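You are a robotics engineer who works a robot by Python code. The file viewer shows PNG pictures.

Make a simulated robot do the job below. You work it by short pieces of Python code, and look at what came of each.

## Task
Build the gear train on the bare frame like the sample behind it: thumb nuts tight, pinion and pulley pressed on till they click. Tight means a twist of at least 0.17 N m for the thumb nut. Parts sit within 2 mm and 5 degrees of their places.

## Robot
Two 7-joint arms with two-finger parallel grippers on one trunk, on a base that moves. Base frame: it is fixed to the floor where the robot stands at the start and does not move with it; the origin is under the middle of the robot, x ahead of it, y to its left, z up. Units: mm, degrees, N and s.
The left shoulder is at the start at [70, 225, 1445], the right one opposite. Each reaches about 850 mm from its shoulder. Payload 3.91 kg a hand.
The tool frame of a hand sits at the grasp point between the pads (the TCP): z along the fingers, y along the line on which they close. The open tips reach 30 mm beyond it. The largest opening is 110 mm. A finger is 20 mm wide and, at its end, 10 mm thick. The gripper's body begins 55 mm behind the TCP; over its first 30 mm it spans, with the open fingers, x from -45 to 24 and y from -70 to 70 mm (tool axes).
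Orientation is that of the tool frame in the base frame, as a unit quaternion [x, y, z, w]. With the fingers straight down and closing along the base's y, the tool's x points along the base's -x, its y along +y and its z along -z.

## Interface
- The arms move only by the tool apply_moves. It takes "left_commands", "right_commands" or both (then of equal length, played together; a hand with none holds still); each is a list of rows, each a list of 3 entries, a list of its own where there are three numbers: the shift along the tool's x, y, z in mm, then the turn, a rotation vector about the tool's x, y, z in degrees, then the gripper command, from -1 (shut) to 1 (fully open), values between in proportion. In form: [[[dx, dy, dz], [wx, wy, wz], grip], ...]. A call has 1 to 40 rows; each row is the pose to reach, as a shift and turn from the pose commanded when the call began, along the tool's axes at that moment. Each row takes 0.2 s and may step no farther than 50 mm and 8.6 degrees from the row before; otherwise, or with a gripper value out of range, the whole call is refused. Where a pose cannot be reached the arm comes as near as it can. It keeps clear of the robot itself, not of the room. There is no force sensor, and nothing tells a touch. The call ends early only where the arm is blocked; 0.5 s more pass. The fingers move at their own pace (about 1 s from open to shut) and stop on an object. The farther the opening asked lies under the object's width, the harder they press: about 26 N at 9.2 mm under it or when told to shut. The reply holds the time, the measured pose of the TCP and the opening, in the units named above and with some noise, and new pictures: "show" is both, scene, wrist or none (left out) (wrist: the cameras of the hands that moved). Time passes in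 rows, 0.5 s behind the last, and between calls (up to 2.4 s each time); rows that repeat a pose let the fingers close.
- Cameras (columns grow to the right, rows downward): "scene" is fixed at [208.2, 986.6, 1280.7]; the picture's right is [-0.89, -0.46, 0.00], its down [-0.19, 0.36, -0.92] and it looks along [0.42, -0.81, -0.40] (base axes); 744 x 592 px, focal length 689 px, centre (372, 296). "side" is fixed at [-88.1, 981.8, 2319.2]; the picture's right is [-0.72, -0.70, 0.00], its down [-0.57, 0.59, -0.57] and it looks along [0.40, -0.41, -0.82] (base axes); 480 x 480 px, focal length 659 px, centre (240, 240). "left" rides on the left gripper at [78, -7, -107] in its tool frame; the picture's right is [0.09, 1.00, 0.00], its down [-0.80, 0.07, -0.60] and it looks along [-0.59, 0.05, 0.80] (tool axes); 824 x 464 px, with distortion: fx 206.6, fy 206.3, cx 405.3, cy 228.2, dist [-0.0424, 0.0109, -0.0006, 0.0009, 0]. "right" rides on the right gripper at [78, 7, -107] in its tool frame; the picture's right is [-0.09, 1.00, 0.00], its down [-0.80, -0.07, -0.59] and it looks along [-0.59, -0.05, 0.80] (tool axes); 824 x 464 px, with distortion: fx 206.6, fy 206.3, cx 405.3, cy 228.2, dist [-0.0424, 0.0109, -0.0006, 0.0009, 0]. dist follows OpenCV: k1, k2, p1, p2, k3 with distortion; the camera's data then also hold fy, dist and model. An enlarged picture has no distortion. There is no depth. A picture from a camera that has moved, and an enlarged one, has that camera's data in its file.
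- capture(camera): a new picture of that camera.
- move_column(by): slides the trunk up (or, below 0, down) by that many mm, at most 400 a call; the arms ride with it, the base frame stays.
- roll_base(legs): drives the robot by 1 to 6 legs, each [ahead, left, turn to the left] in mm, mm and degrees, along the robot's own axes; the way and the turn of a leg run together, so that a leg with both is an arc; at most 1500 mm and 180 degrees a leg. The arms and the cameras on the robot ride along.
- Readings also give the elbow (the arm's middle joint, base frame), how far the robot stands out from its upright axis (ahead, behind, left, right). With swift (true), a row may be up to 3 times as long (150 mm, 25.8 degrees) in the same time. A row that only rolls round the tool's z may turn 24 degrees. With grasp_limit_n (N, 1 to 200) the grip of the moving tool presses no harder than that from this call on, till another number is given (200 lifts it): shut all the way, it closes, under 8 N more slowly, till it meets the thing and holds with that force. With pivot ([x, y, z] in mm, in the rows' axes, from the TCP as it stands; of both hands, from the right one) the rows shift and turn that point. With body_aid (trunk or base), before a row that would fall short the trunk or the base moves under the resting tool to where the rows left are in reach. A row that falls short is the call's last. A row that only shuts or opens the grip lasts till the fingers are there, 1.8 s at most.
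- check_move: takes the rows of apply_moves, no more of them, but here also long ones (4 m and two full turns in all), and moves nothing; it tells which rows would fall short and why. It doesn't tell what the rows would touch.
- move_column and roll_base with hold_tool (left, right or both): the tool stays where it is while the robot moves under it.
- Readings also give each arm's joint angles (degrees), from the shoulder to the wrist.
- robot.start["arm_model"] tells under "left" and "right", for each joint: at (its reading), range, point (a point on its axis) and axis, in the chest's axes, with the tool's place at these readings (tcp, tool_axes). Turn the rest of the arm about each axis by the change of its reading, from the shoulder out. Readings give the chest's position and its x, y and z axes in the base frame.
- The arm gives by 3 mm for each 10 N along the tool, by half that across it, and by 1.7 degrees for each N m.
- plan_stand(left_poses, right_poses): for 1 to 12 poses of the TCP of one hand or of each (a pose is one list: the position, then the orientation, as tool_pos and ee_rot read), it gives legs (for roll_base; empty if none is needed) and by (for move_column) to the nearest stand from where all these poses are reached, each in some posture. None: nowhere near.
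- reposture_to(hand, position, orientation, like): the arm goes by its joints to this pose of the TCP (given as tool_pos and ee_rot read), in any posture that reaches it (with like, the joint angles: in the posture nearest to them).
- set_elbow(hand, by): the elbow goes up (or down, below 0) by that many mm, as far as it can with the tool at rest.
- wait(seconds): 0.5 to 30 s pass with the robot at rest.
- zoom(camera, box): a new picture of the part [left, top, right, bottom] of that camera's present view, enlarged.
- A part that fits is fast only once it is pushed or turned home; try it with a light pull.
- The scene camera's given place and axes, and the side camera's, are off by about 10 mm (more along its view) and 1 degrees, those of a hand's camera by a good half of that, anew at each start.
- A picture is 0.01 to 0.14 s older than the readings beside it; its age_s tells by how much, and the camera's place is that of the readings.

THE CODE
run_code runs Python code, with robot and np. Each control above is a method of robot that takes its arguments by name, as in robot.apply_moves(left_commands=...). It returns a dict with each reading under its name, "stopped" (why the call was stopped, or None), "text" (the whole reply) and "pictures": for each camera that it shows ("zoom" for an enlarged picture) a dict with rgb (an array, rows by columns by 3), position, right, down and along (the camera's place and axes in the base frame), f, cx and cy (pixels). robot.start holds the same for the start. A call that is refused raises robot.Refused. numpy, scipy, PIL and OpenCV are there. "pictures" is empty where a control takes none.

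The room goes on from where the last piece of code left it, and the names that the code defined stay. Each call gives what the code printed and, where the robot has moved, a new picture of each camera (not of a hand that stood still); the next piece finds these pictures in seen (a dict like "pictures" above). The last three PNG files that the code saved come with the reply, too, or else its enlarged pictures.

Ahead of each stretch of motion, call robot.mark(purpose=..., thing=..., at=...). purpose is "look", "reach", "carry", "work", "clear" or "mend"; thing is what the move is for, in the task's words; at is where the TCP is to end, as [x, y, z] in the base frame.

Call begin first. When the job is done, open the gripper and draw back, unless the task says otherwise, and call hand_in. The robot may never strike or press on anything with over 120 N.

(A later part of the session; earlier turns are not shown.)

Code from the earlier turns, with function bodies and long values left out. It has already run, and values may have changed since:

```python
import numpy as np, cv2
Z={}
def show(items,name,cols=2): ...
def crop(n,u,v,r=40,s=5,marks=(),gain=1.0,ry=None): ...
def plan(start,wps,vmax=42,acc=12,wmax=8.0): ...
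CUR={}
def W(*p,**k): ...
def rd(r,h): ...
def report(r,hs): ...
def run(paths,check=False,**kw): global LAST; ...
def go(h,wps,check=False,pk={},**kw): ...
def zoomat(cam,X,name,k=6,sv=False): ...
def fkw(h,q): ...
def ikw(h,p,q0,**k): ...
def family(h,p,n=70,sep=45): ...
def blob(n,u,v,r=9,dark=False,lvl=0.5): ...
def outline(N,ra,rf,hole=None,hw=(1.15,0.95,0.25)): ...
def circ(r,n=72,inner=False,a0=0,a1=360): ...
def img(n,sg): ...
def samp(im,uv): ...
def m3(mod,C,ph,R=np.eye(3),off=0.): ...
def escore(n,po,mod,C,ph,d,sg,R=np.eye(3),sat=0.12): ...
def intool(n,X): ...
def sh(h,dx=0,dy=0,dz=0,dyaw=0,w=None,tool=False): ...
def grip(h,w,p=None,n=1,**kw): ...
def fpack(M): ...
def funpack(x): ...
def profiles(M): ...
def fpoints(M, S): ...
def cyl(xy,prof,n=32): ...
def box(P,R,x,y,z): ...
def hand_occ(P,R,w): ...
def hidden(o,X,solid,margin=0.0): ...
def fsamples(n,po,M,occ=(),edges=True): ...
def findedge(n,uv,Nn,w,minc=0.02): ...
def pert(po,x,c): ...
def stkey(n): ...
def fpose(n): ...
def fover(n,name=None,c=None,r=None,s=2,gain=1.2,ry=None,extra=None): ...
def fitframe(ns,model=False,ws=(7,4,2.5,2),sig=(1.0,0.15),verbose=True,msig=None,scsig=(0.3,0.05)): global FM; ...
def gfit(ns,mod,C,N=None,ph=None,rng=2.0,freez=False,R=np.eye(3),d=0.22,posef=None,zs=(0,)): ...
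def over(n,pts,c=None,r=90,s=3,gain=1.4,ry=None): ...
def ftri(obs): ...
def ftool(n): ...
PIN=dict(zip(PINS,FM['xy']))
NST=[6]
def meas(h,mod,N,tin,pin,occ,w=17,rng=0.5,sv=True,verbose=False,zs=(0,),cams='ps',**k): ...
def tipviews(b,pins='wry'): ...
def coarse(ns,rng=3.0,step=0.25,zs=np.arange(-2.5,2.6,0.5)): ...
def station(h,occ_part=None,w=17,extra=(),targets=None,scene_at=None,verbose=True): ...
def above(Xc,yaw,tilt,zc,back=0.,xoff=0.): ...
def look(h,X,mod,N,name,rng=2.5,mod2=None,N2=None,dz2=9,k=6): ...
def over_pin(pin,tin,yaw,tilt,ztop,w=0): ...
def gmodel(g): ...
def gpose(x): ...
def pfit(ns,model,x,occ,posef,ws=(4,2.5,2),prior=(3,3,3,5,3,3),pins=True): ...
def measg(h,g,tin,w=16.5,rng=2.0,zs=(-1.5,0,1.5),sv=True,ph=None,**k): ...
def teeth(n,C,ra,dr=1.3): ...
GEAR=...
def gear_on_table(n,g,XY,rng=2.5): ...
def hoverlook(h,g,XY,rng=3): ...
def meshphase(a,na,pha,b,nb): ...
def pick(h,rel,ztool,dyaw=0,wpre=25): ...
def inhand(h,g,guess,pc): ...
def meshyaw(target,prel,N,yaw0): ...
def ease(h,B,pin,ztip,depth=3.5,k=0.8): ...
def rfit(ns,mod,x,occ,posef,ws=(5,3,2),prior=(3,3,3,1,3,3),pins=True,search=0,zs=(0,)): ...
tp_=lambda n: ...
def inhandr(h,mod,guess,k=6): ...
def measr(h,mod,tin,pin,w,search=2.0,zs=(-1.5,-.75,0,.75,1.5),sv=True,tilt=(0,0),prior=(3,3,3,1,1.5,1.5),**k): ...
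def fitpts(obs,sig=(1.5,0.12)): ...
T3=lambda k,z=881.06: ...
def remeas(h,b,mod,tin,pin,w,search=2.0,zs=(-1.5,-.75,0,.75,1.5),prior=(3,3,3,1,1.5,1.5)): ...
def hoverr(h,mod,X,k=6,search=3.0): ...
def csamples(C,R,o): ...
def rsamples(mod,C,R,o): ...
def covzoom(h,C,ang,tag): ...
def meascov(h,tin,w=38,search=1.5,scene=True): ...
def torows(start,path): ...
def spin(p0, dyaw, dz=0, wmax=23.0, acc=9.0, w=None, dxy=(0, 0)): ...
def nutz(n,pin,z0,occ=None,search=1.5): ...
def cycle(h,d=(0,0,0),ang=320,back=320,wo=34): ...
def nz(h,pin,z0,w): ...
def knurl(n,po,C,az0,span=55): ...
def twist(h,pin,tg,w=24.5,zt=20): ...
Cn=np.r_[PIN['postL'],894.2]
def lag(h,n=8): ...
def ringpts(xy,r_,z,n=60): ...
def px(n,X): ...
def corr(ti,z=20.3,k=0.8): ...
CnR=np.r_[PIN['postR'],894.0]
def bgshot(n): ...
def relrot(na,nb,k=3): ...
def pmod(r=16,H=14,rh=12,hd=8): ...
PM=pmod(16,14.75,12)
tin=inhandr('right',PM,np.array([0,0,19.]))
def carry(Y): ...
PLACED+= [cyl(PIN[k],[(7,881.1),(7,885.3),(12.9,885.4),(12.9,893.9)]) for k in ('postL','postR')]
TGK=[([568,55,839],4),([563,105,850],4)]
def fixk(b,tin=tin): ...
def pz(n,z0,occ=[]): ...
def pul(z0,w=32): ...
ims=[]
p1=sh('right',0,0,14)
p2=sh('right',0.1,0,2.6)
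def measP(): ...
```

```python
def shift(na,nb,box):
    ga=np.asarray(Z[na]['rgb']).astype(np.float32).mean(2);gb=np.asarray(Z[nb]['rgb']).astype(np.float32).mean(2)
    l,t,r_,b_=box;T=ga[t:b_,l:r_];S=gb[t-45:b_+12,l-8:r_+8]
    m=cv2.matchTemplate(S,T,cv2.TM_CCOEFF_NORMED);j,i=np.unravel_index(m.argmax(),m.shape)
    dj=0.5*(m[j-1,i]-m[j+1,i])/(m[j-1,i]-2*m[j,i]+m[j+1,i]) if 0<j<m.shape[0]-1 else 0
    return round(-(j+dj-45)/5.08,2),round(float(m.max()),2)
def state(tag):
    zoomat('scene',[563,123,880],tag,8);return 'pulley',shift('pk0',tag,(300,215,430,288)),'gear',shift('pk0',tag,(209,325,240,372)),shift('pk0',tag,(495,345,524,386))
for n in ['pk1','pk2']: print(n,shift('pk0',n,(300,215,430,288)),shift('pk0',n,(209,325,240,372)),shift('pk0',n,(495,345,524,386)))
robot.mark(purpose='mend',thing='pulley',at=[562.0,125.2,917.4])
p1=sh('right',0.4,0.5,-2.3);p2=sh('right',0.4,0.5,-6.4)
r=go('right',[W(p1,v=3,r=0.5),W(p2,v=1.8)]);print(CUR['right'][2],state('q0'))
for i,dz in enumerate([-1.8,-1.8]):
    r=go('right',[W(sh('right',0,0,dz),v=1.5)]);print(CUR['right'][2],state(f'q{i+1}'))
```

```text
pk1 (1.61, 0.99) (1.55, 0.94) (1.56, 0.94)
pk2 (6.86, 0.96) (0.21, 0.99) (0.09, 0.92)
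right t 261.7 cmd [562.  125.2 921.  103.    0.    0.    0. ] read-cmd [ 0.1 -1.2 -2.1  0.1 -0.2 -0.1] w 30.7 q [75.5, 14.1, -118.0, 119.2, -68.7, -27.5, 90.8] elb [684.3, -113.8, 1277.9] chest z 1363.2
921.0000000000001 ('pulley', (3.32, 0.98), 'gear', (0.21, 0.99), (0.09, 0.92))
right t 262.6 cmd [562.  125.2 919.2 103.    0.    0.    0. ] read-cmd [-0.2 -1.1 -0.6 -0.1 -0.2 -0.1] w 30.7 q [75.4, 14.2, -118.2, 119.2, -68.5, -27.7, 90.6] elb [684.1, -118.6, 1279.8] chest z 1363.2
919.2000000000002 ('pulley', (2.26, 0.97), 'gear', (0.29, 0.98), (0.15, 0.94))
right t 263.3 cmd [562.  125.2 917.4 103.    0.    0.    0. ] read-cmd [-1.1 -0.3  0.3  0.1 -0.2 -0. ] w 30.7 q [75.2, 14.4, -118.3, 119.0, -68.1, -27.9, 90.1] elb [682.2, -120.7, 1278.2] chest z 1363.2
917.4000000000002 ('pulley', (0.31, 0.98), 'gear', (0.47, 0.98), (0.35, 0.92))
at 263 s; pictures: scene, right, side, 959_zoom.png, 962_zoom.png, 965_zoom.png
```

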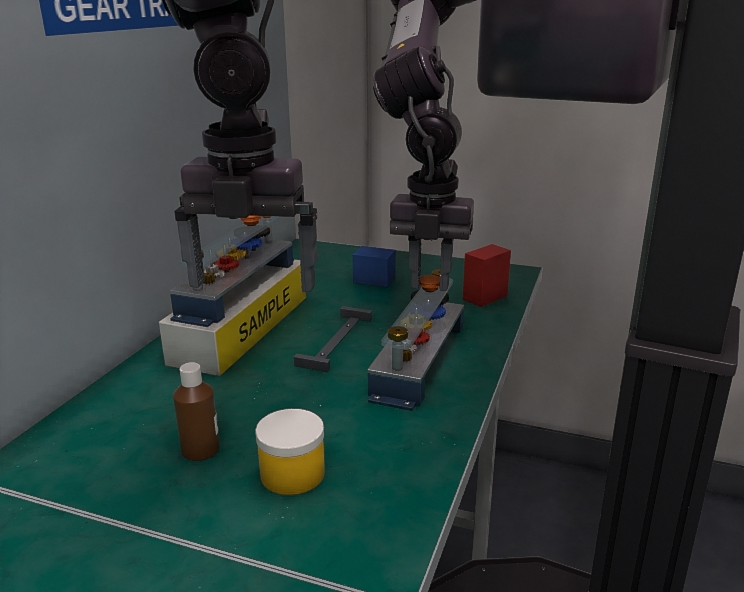

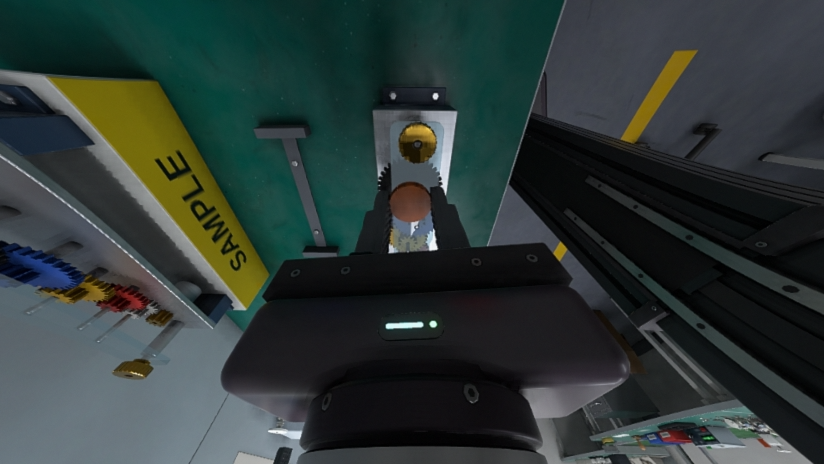

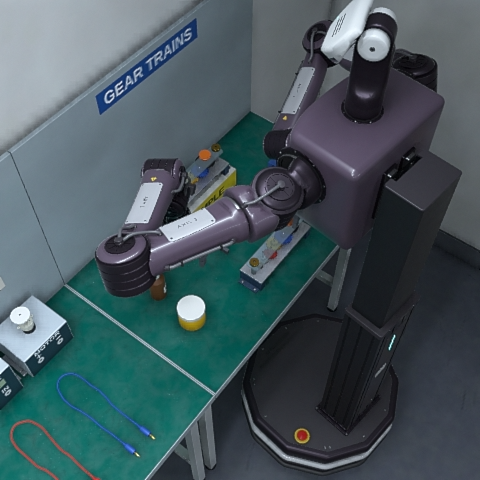

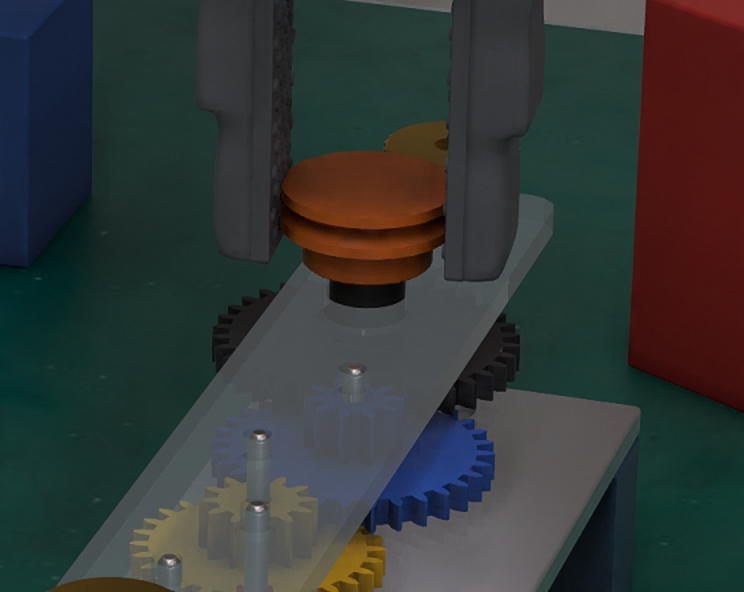

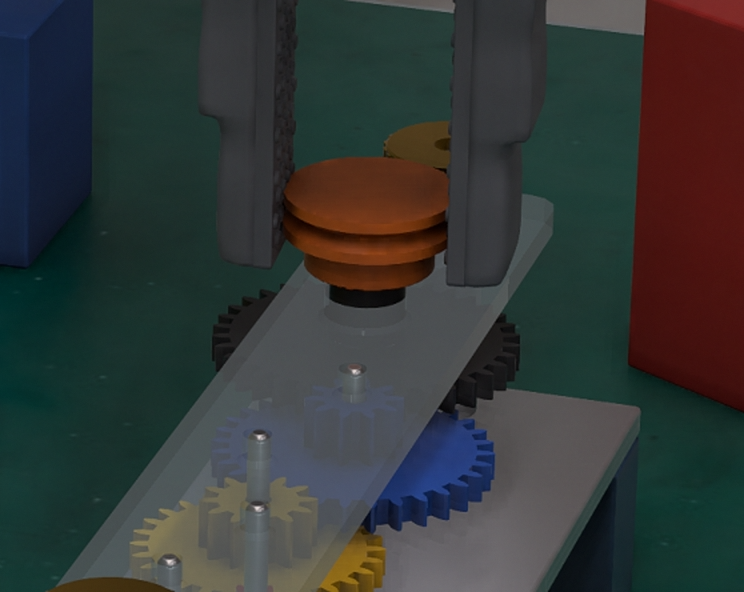

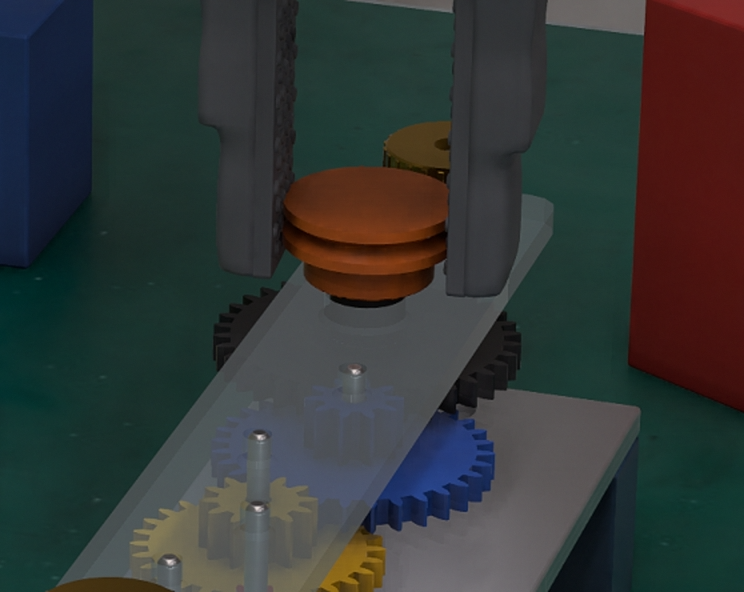

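```python
robot.mark(purpose='work',thing='pulley',at=[562.0,125.2,911.4])
r=go('right',[W(sh('right',0,0,-6.0),v=2.0)]);print(CUR['right'][2],state('q3'))
robot.mark(purpose='work',thing='pulley',at=[562.0,125.2,919.6])
r=go('right',[W(sh('right',0,0,8.2),v=2.2)]);print(CUR['right'][2],state('q4'))
show([crop(n,370,300,r=180,s=2,gain=1.5,ry=170) for n in ['q3','q4']],'a.png',2)
```

```text
right t 264.3 cmd [562.  125.2 911.4 103.    0.    0.    0. ] read-cmd [-1.2 -0.2  6.2  0.1 -0.1  0.2] w 30.7 q [75.0, 14.2, -118.3, 118.7, -68.3, -28.0, 90.1] elb [683.5, -116.9, 1276.3] chest z 1362.9
911.4000000000002 ('pulley', (-0.05, 0.99), 'gear', (0.2, 0.98), (0.17, 0.96))
right t 265.4 cmd [562.  125.2 919.6 103.    0.    0.    0. ] read-cmd [ 0.1  1.1 -1.3  0.1 -0.2 -0. ] w 30.7 q [75.2, 14.2, -118.0, 119.0, -68.7, -27.7, 90.5] elb [682.5, -117.0, 1278.8] chest z 1362.2
919.6000000000003 ('pulley', (1.41, 0.98), 'gear', (-0.55, 0.94), (1.54, 0.96))
at 265 s; pictures: scene, side, a.png
```

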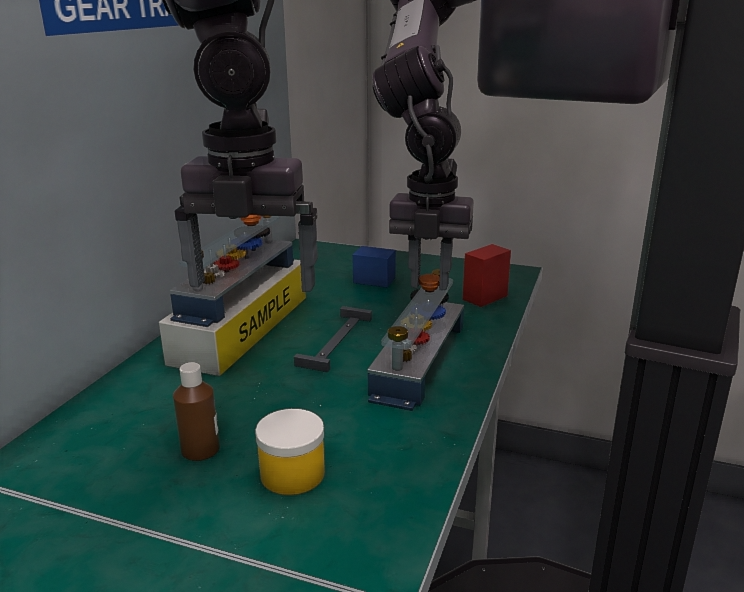

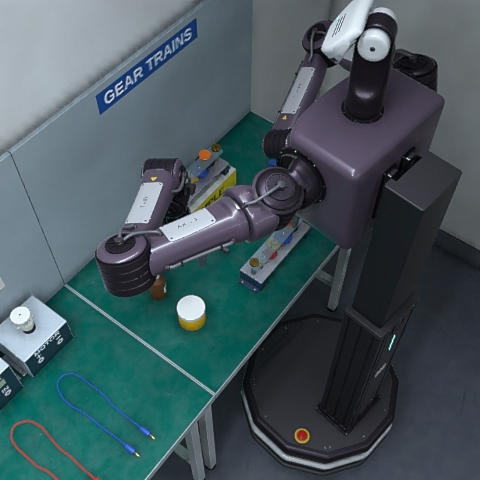

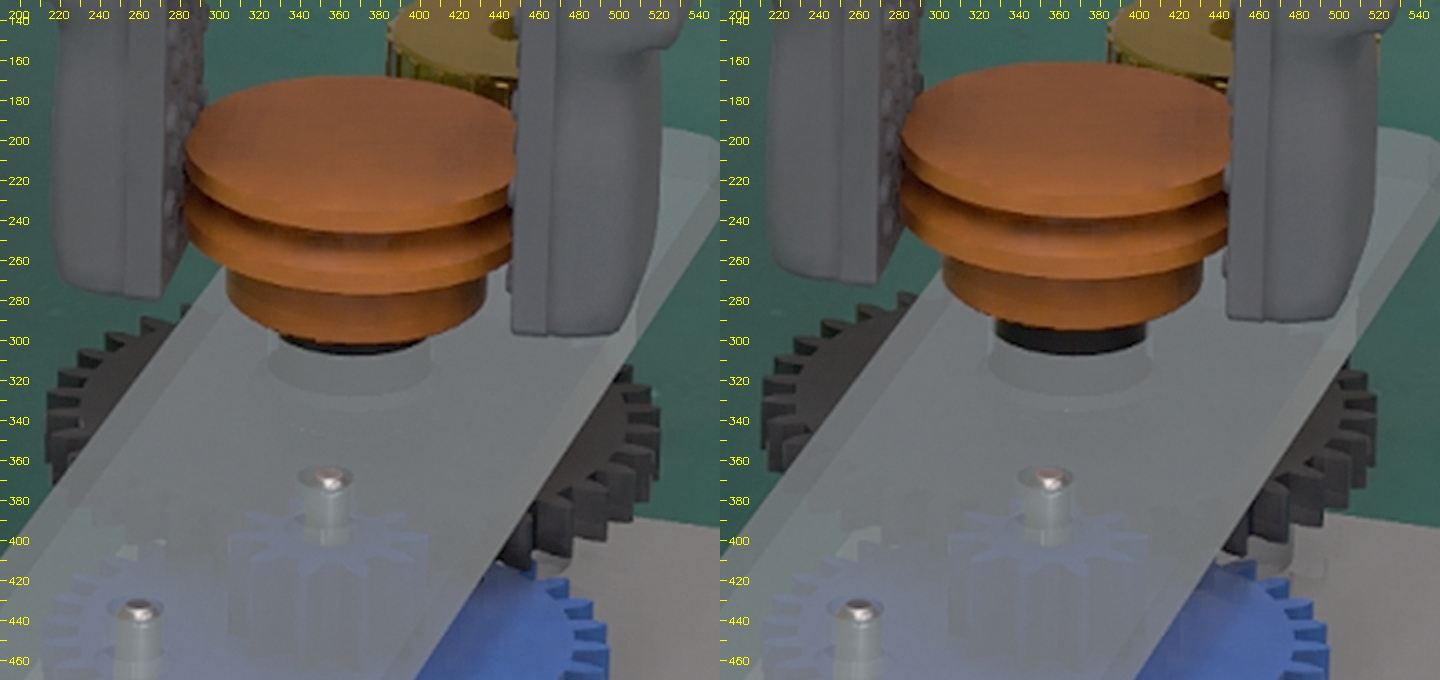

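```python
def gz(n):
    # height of the black wheel from the lower edge of its front teeth against the plate
    return shift('pk0',n,(455,362,512,412))
robot.mark(purpose='work',thing='pulley',at=[562.0,125.2,923.9])
p0=CUR['right'].copy();zs=[920.6,921.5,922.2,922.7,923.1,923.4]
path=np.tile(p0,(len(zs),1));path[:,2]=zs
r=run({'right':path});print(CUR['right'][2],state('q5'),gz('q5'))
show([crop(n,370,300,r=180,s=2,gain=1.5,ry=170) for n in ['q4','q5']],'a.png',2)
```

```text
right t 266.8 cmd [562.  125.2 923.4 103.    0.    0.    0. ] read-cmd [-0.4 -0.2 -1.7  0.1 -0.1  0.1] w 30.7 q [75.3, 14.3, -117.7, 119.4, -68.9, -27.7, 90.9] elb [683.0, -121.0, 1279.8] chest z 1362.2
923.4 ('pulley', (3.91, 0.98), 'gear', (1.8, 0.94), (3.88, 0.95)) (2.74, 0.7)
at 267 s; pictures: scene, side, a.png
```

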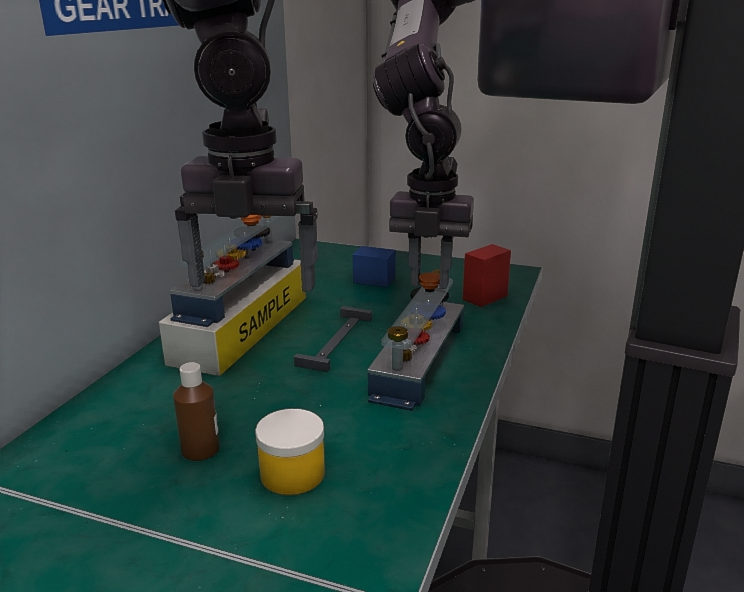

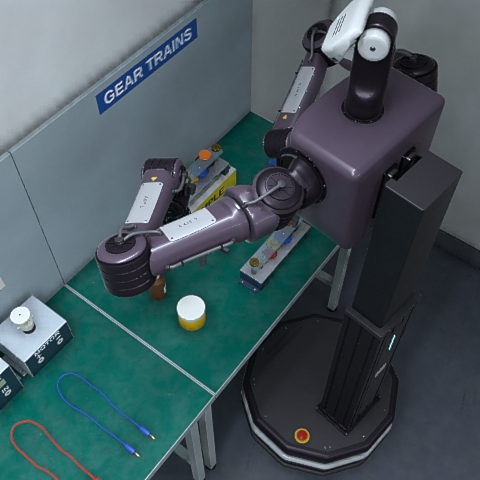

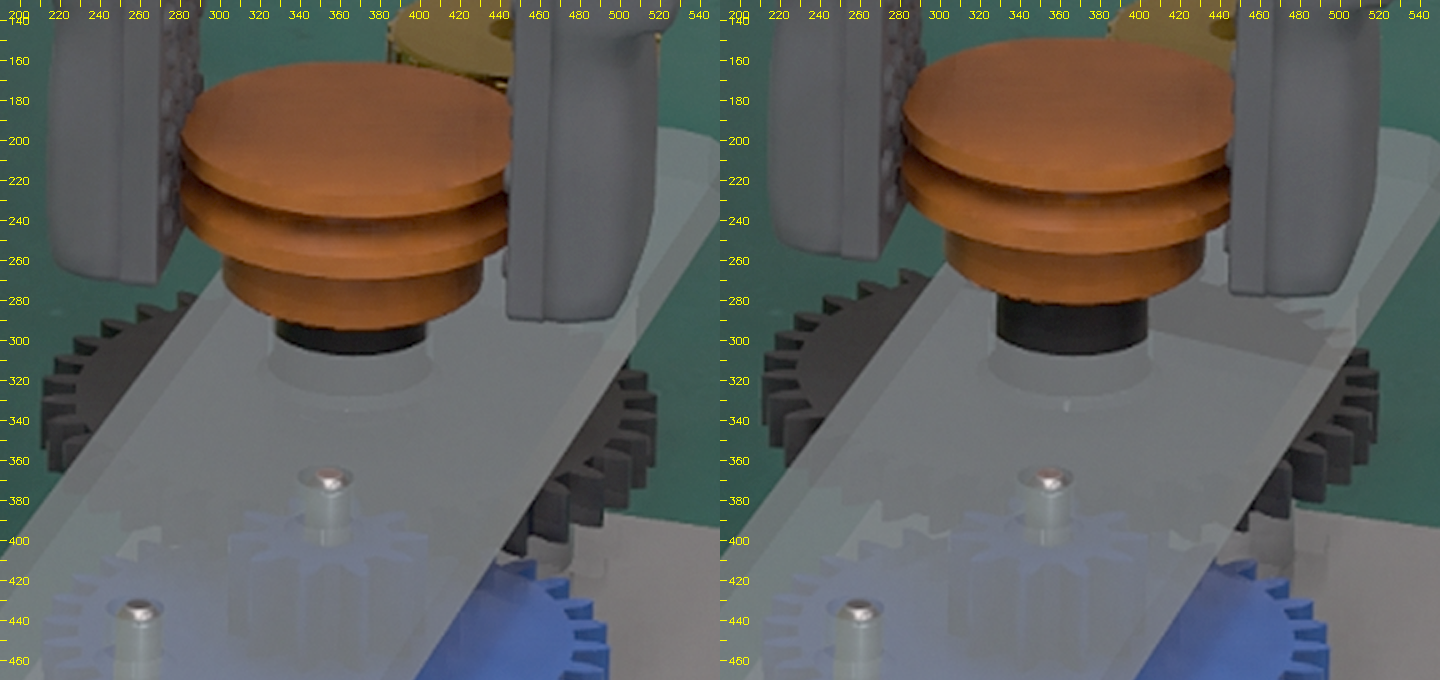

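```python
p2=CUR['right'].copy();p2[2]=915.2
robot.mark(purpose='work',thing='pulley',at=p2[:3].round(1).tolist())
r=go('right',[W(p2,v=2.0)]);print(CUR['right'][2],state('q6'))
show([crop(n,370,300,r=180,s=2,gain=1.5,ry=170) for n in ['q3','q6']],'a.png',2)
```

```text
right t 268.0 cmd [562.  125.2 915.2 103.    0.    0.    0. ] read-cmd [-0.1 -0.3  1.7  0.1 -0.3 -0. ] w 30.7 q [74.9, 14.1, -118.0, 118.6, -68.6, -27.9, 90.2] elb [683.8, -117.4, 1278.0] chest z 1362.1
915.2 ('pulley', (0.03, 0.99), 'gear', (0.04, 0.97), (0.18, 0.94))
at 268 s; pictures: scene, right, side, a.png
```

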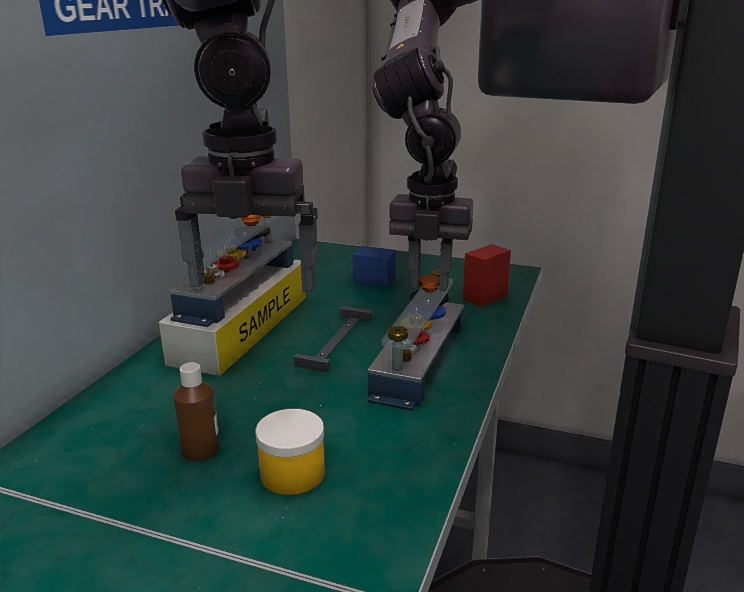

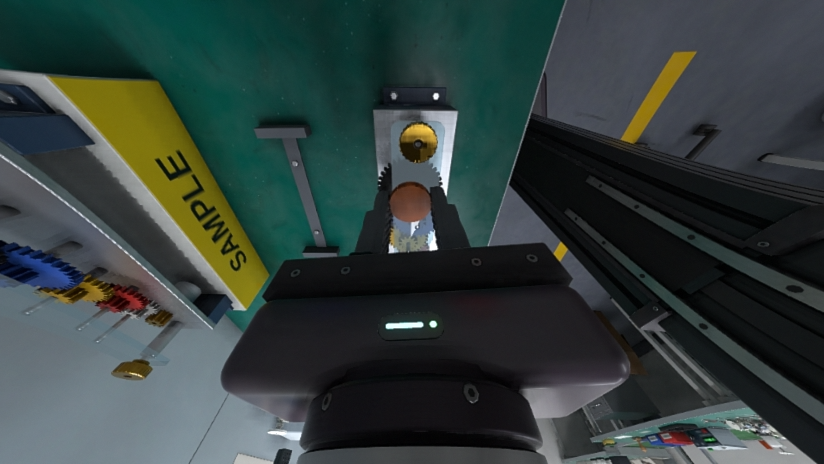

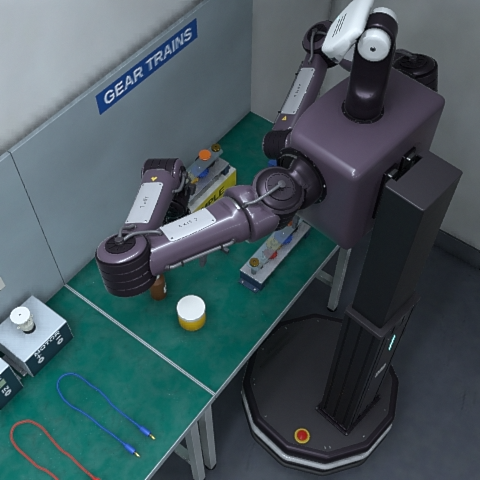

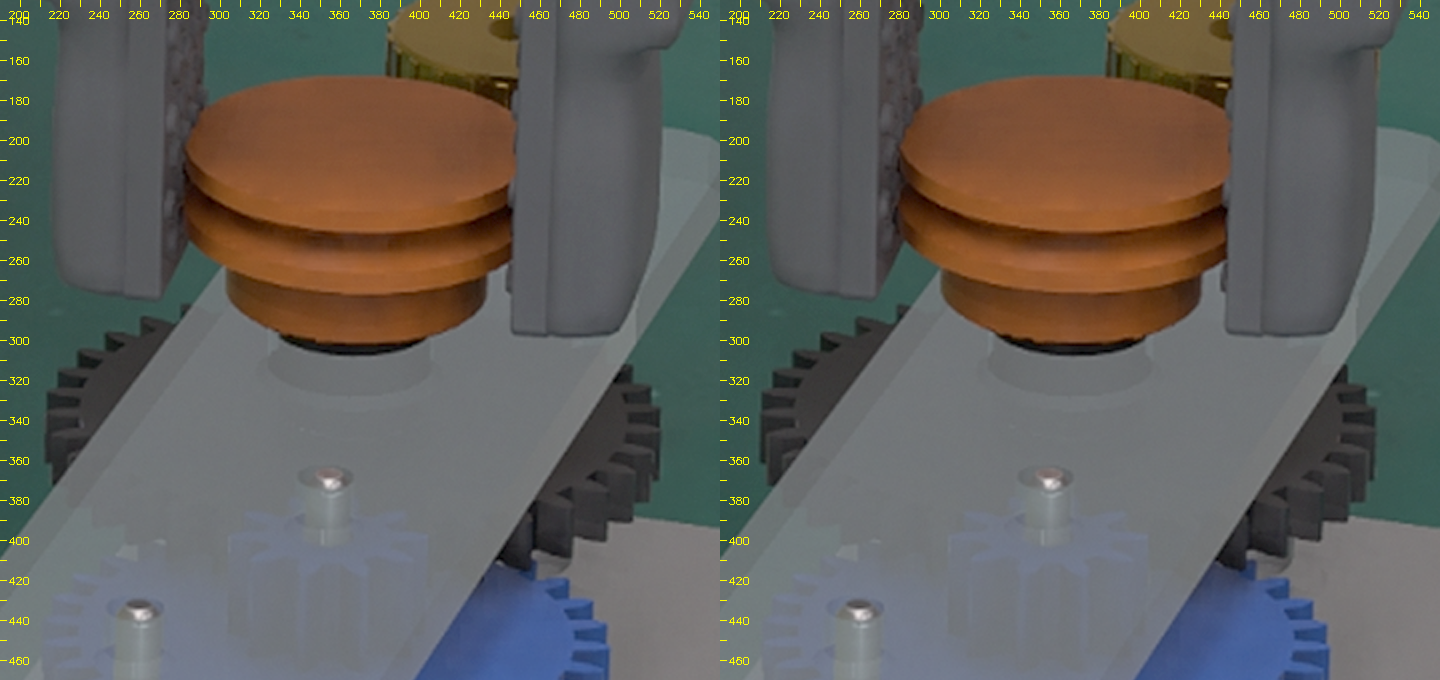

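```python
p0=CUR['right'].copy();p0[6]=52
up=p0.copy();up[2]=960
path=np.vstack([[p0],plan(p0,[W(up,r=22),W(600,-10,1045,95,0,0,110)])])
c=run({'right':path},check=True)
if 'every row is in reach' in c['text']:
    robot.mark(purpose='clear',thing='pulley',at=path[-1,:3].round(1).tolist())
    r=run({'right':path})
    print(state('q7'));xx=pul(898.7,110)
    for k in ('postL','postR'):
        i1=nz('left',k,893.9,40);n=f'n{NST[0]}s'
        print(k,knurl(n,fpose(n),Cn,75,span=35) if k=='postL' else knurl(n,fpose(n),CnR,65,span=30))
    zoomat('scene',[550,190,860],'fin1',4.5);zoomat('side',[550,190,860],'fin2',4);zoomat('right',[550,190,860],'fin3',4);zoomat('right',[842,215,930],'fin4',4)
    show(['fin1','fin2','fin3','fin4'],'a.png',2)
```

```text
10 rows; every row is in reach
right t 271.3 cmd [ 600.  -10. 1045.   95.    0.    0.  110.] read-cmd [ 0.9 -0.8 -1.3  0.1  0.1  0.1] w 107.9 q [99.8, 51.7, -114.8, 143.6, -74.8, -10.1, 84.5] elb [600.3, -286.2, 1386.2] chest z 1359.8
('pulley', (0.2, 0.86), 'gear', (0.07, 0.93), (0.18, 0.96))
p99s [563.05 123.51 898.86   0.     0.04  -0.04] (245, 0.43)
Traceback (most recent call last):
  File "code160", line 10, in <module>
    i1=nz('left',k,893.9,40);n=f'n{NST[0]}s'
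  File "code117", line 6, in nz
    x,vis,st=rfit([n],NUT,np.r_[PIN[pin],z0,0,0,0],hand_occ(P,R,w+2)+list(PLACED),fpose,prior=(.02,.02,2,1,.05,.05),ws=(6,4,3,2))
             ~~~~^^^^^^^^^^^^^^^^^^^^^^^^^^^^^^^^^^^^^^^^^^^^^^^^^^^^^^^^^^^^^^^^^^^^^^^^^^^^^^^^^^^^^^^^^^^^^^^^^^^^^^^^^^^^^^^^
  File "code89", line 43, in rfit
    wt=np.concatenate([v[4] for v in E.values()])
ValueError: need at least one array to concatenate
at 271 s; pictures: scene, right, side, o.png
```

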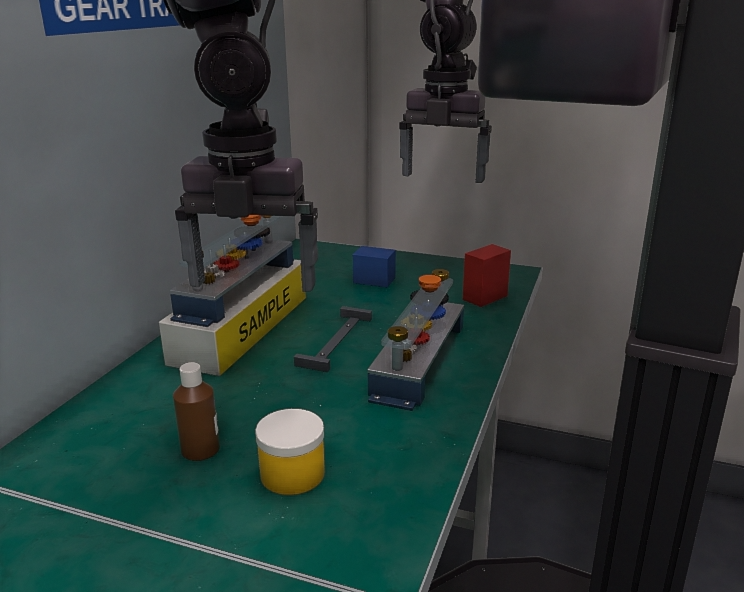

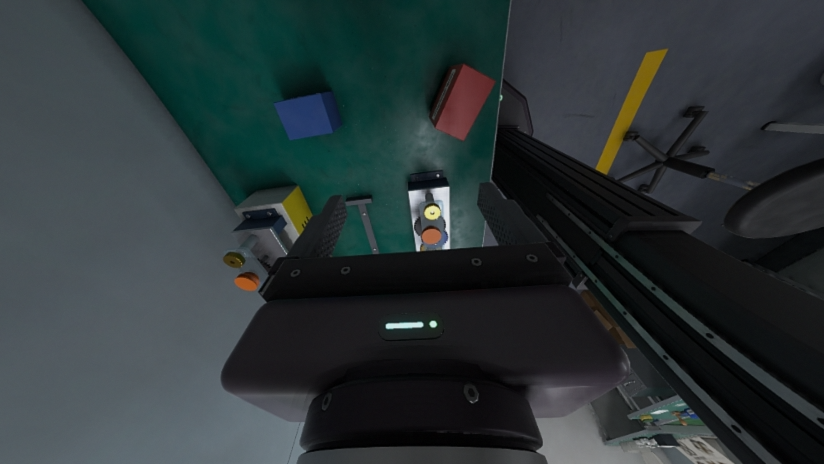

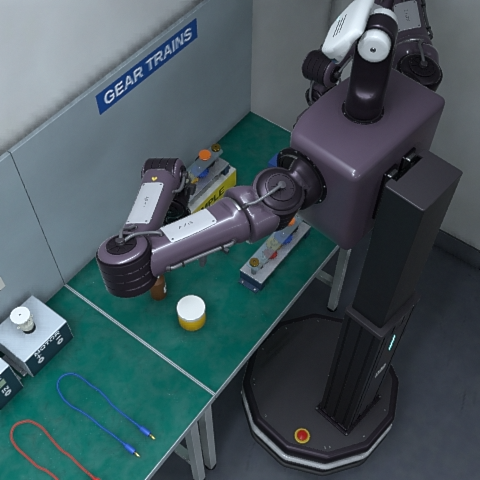

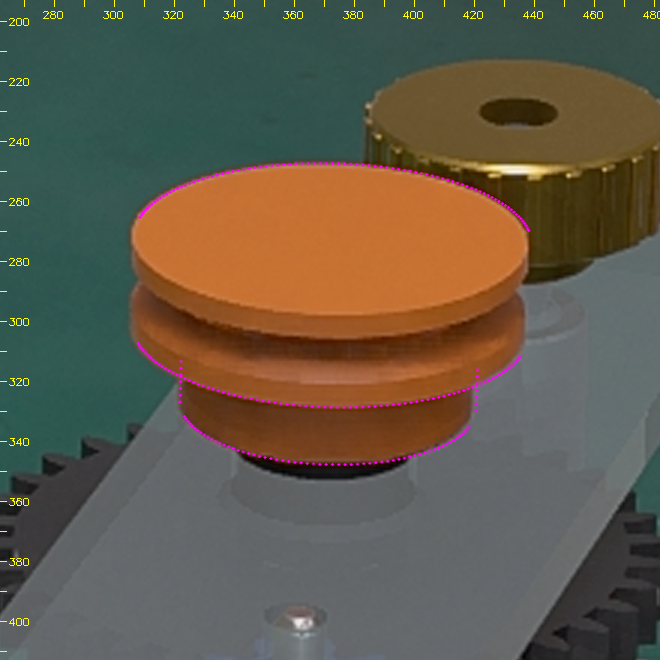

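```python
del PLACED[-2:]
for k in ('postL','postR'):
    i1=nz('left',k,893.9,40);n=f'n{NST[0]}s'
    print(k,knurl(n,fpose(n),Cn,75,span=35) if k=='postL' else knurl(n,fpose(n),CnR,125,span=30),knurl('n89s',fpose('n89s'),CnR,125,span=30))
zoomat('scene',[550,200,860],'fin1',4.5);zoomat('scene',[840,235,930],'fin2',5);zoomat('left',[545,250,860],'fin3',4);zoomat('right',[560,130,870],'fin4',5)
show(['fin1','fin2','fin3','fin4'],'a.png',2)
s0=np.asarray(robot.start['pictures']['scene']['rgb']).astype(np.uint8);s1=np.asarray(robot.capture(camera='scene')['pictures']['scene']['rgb']).astype(np.uint8)
show([s0,s1],'b.png',2)
```

```text
n101s [537.85 285.15 893.93] (222, 0.28)
postL (4.795829301400093, 42.5, -0.8) (12.977693824594123, 58.5, -0.8)
n102s [564.5   80.16 893.87] (177, 0.18)
postR (13.120499467891857, 63.3, -0.8) (12.977693824594123, 58.5, -0.8)
at 271 s; pictures: a.png, b.png
```

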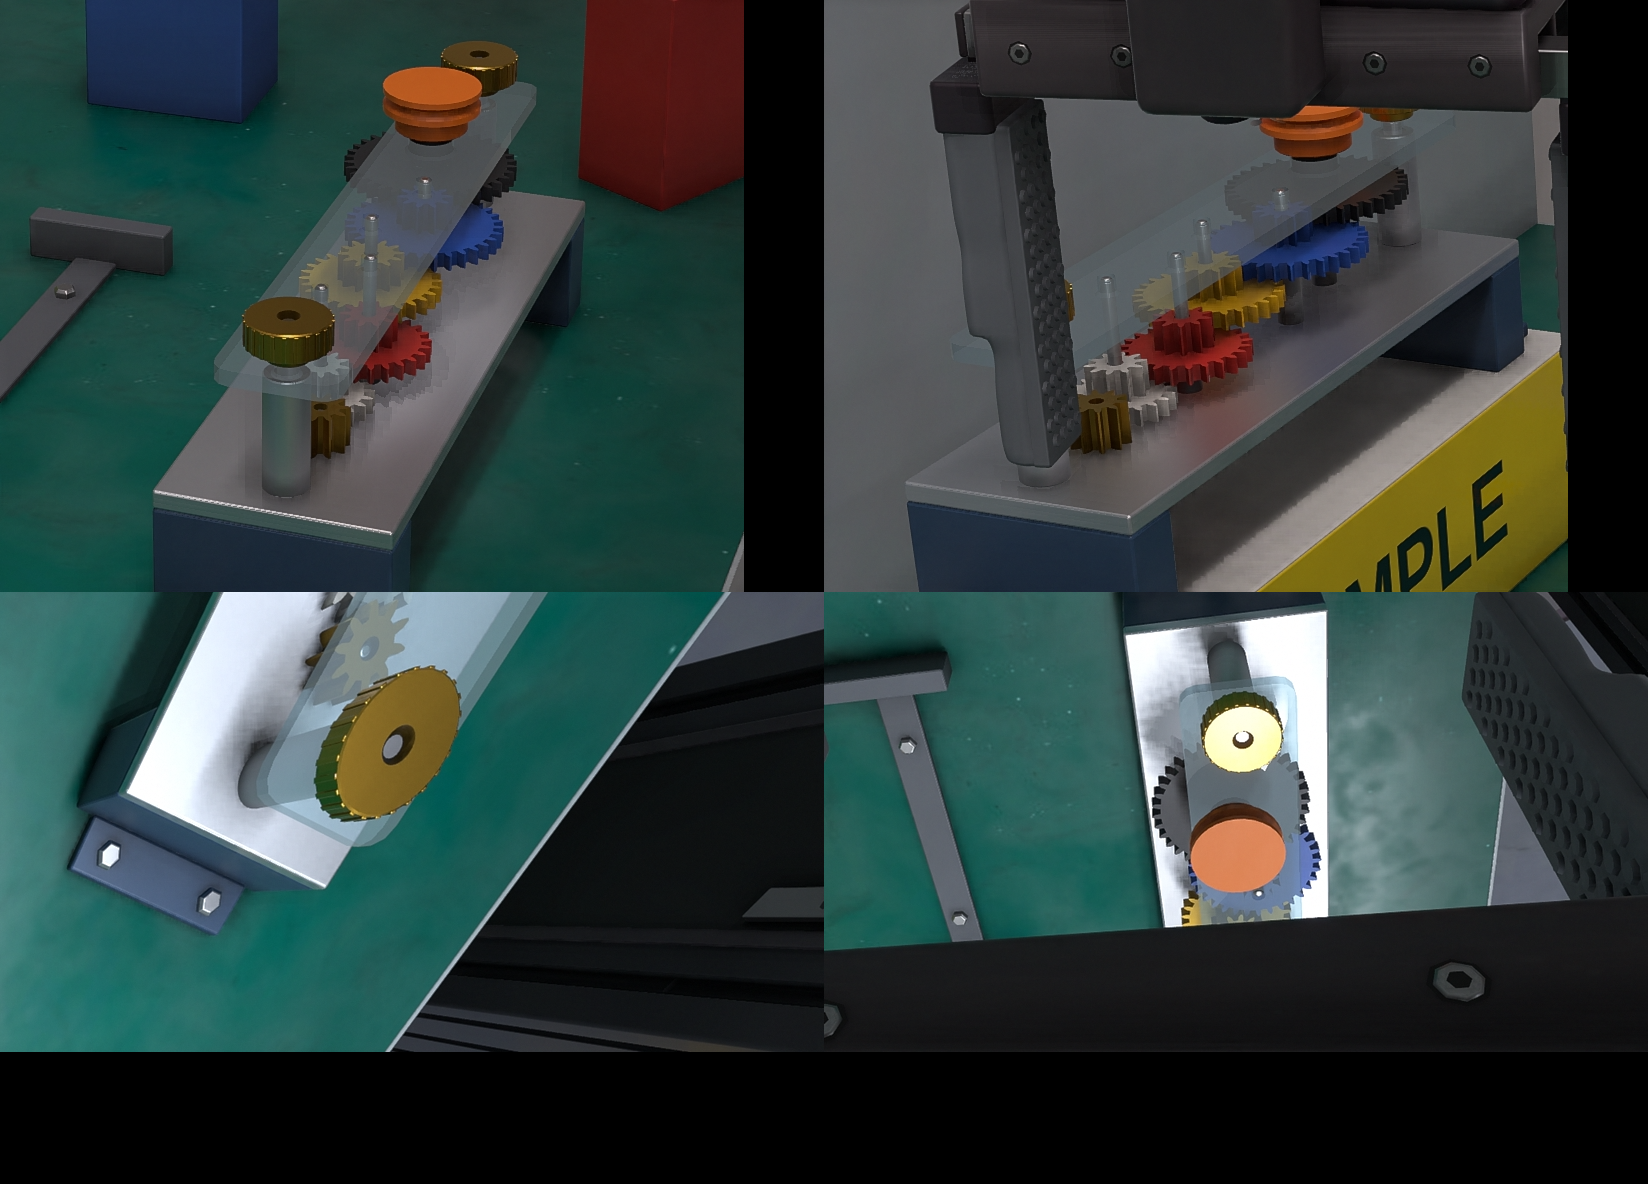

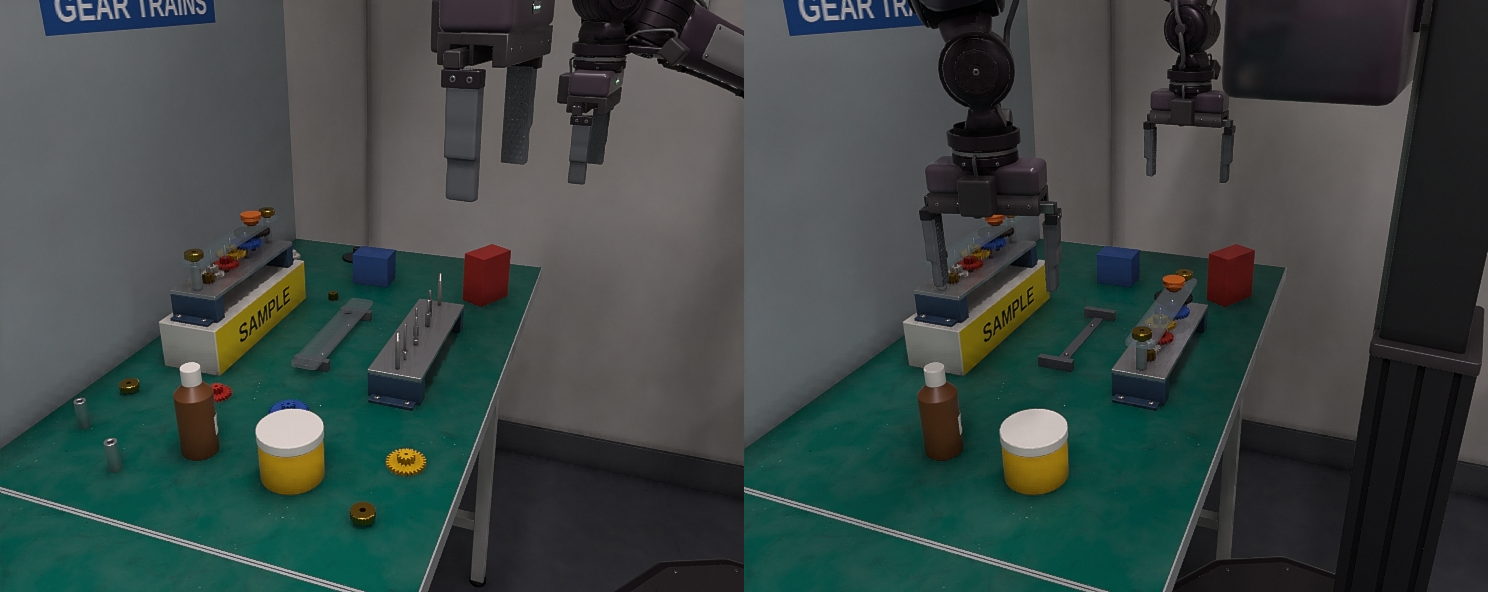

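Request:
hand_in()

```text
Handed in.
```

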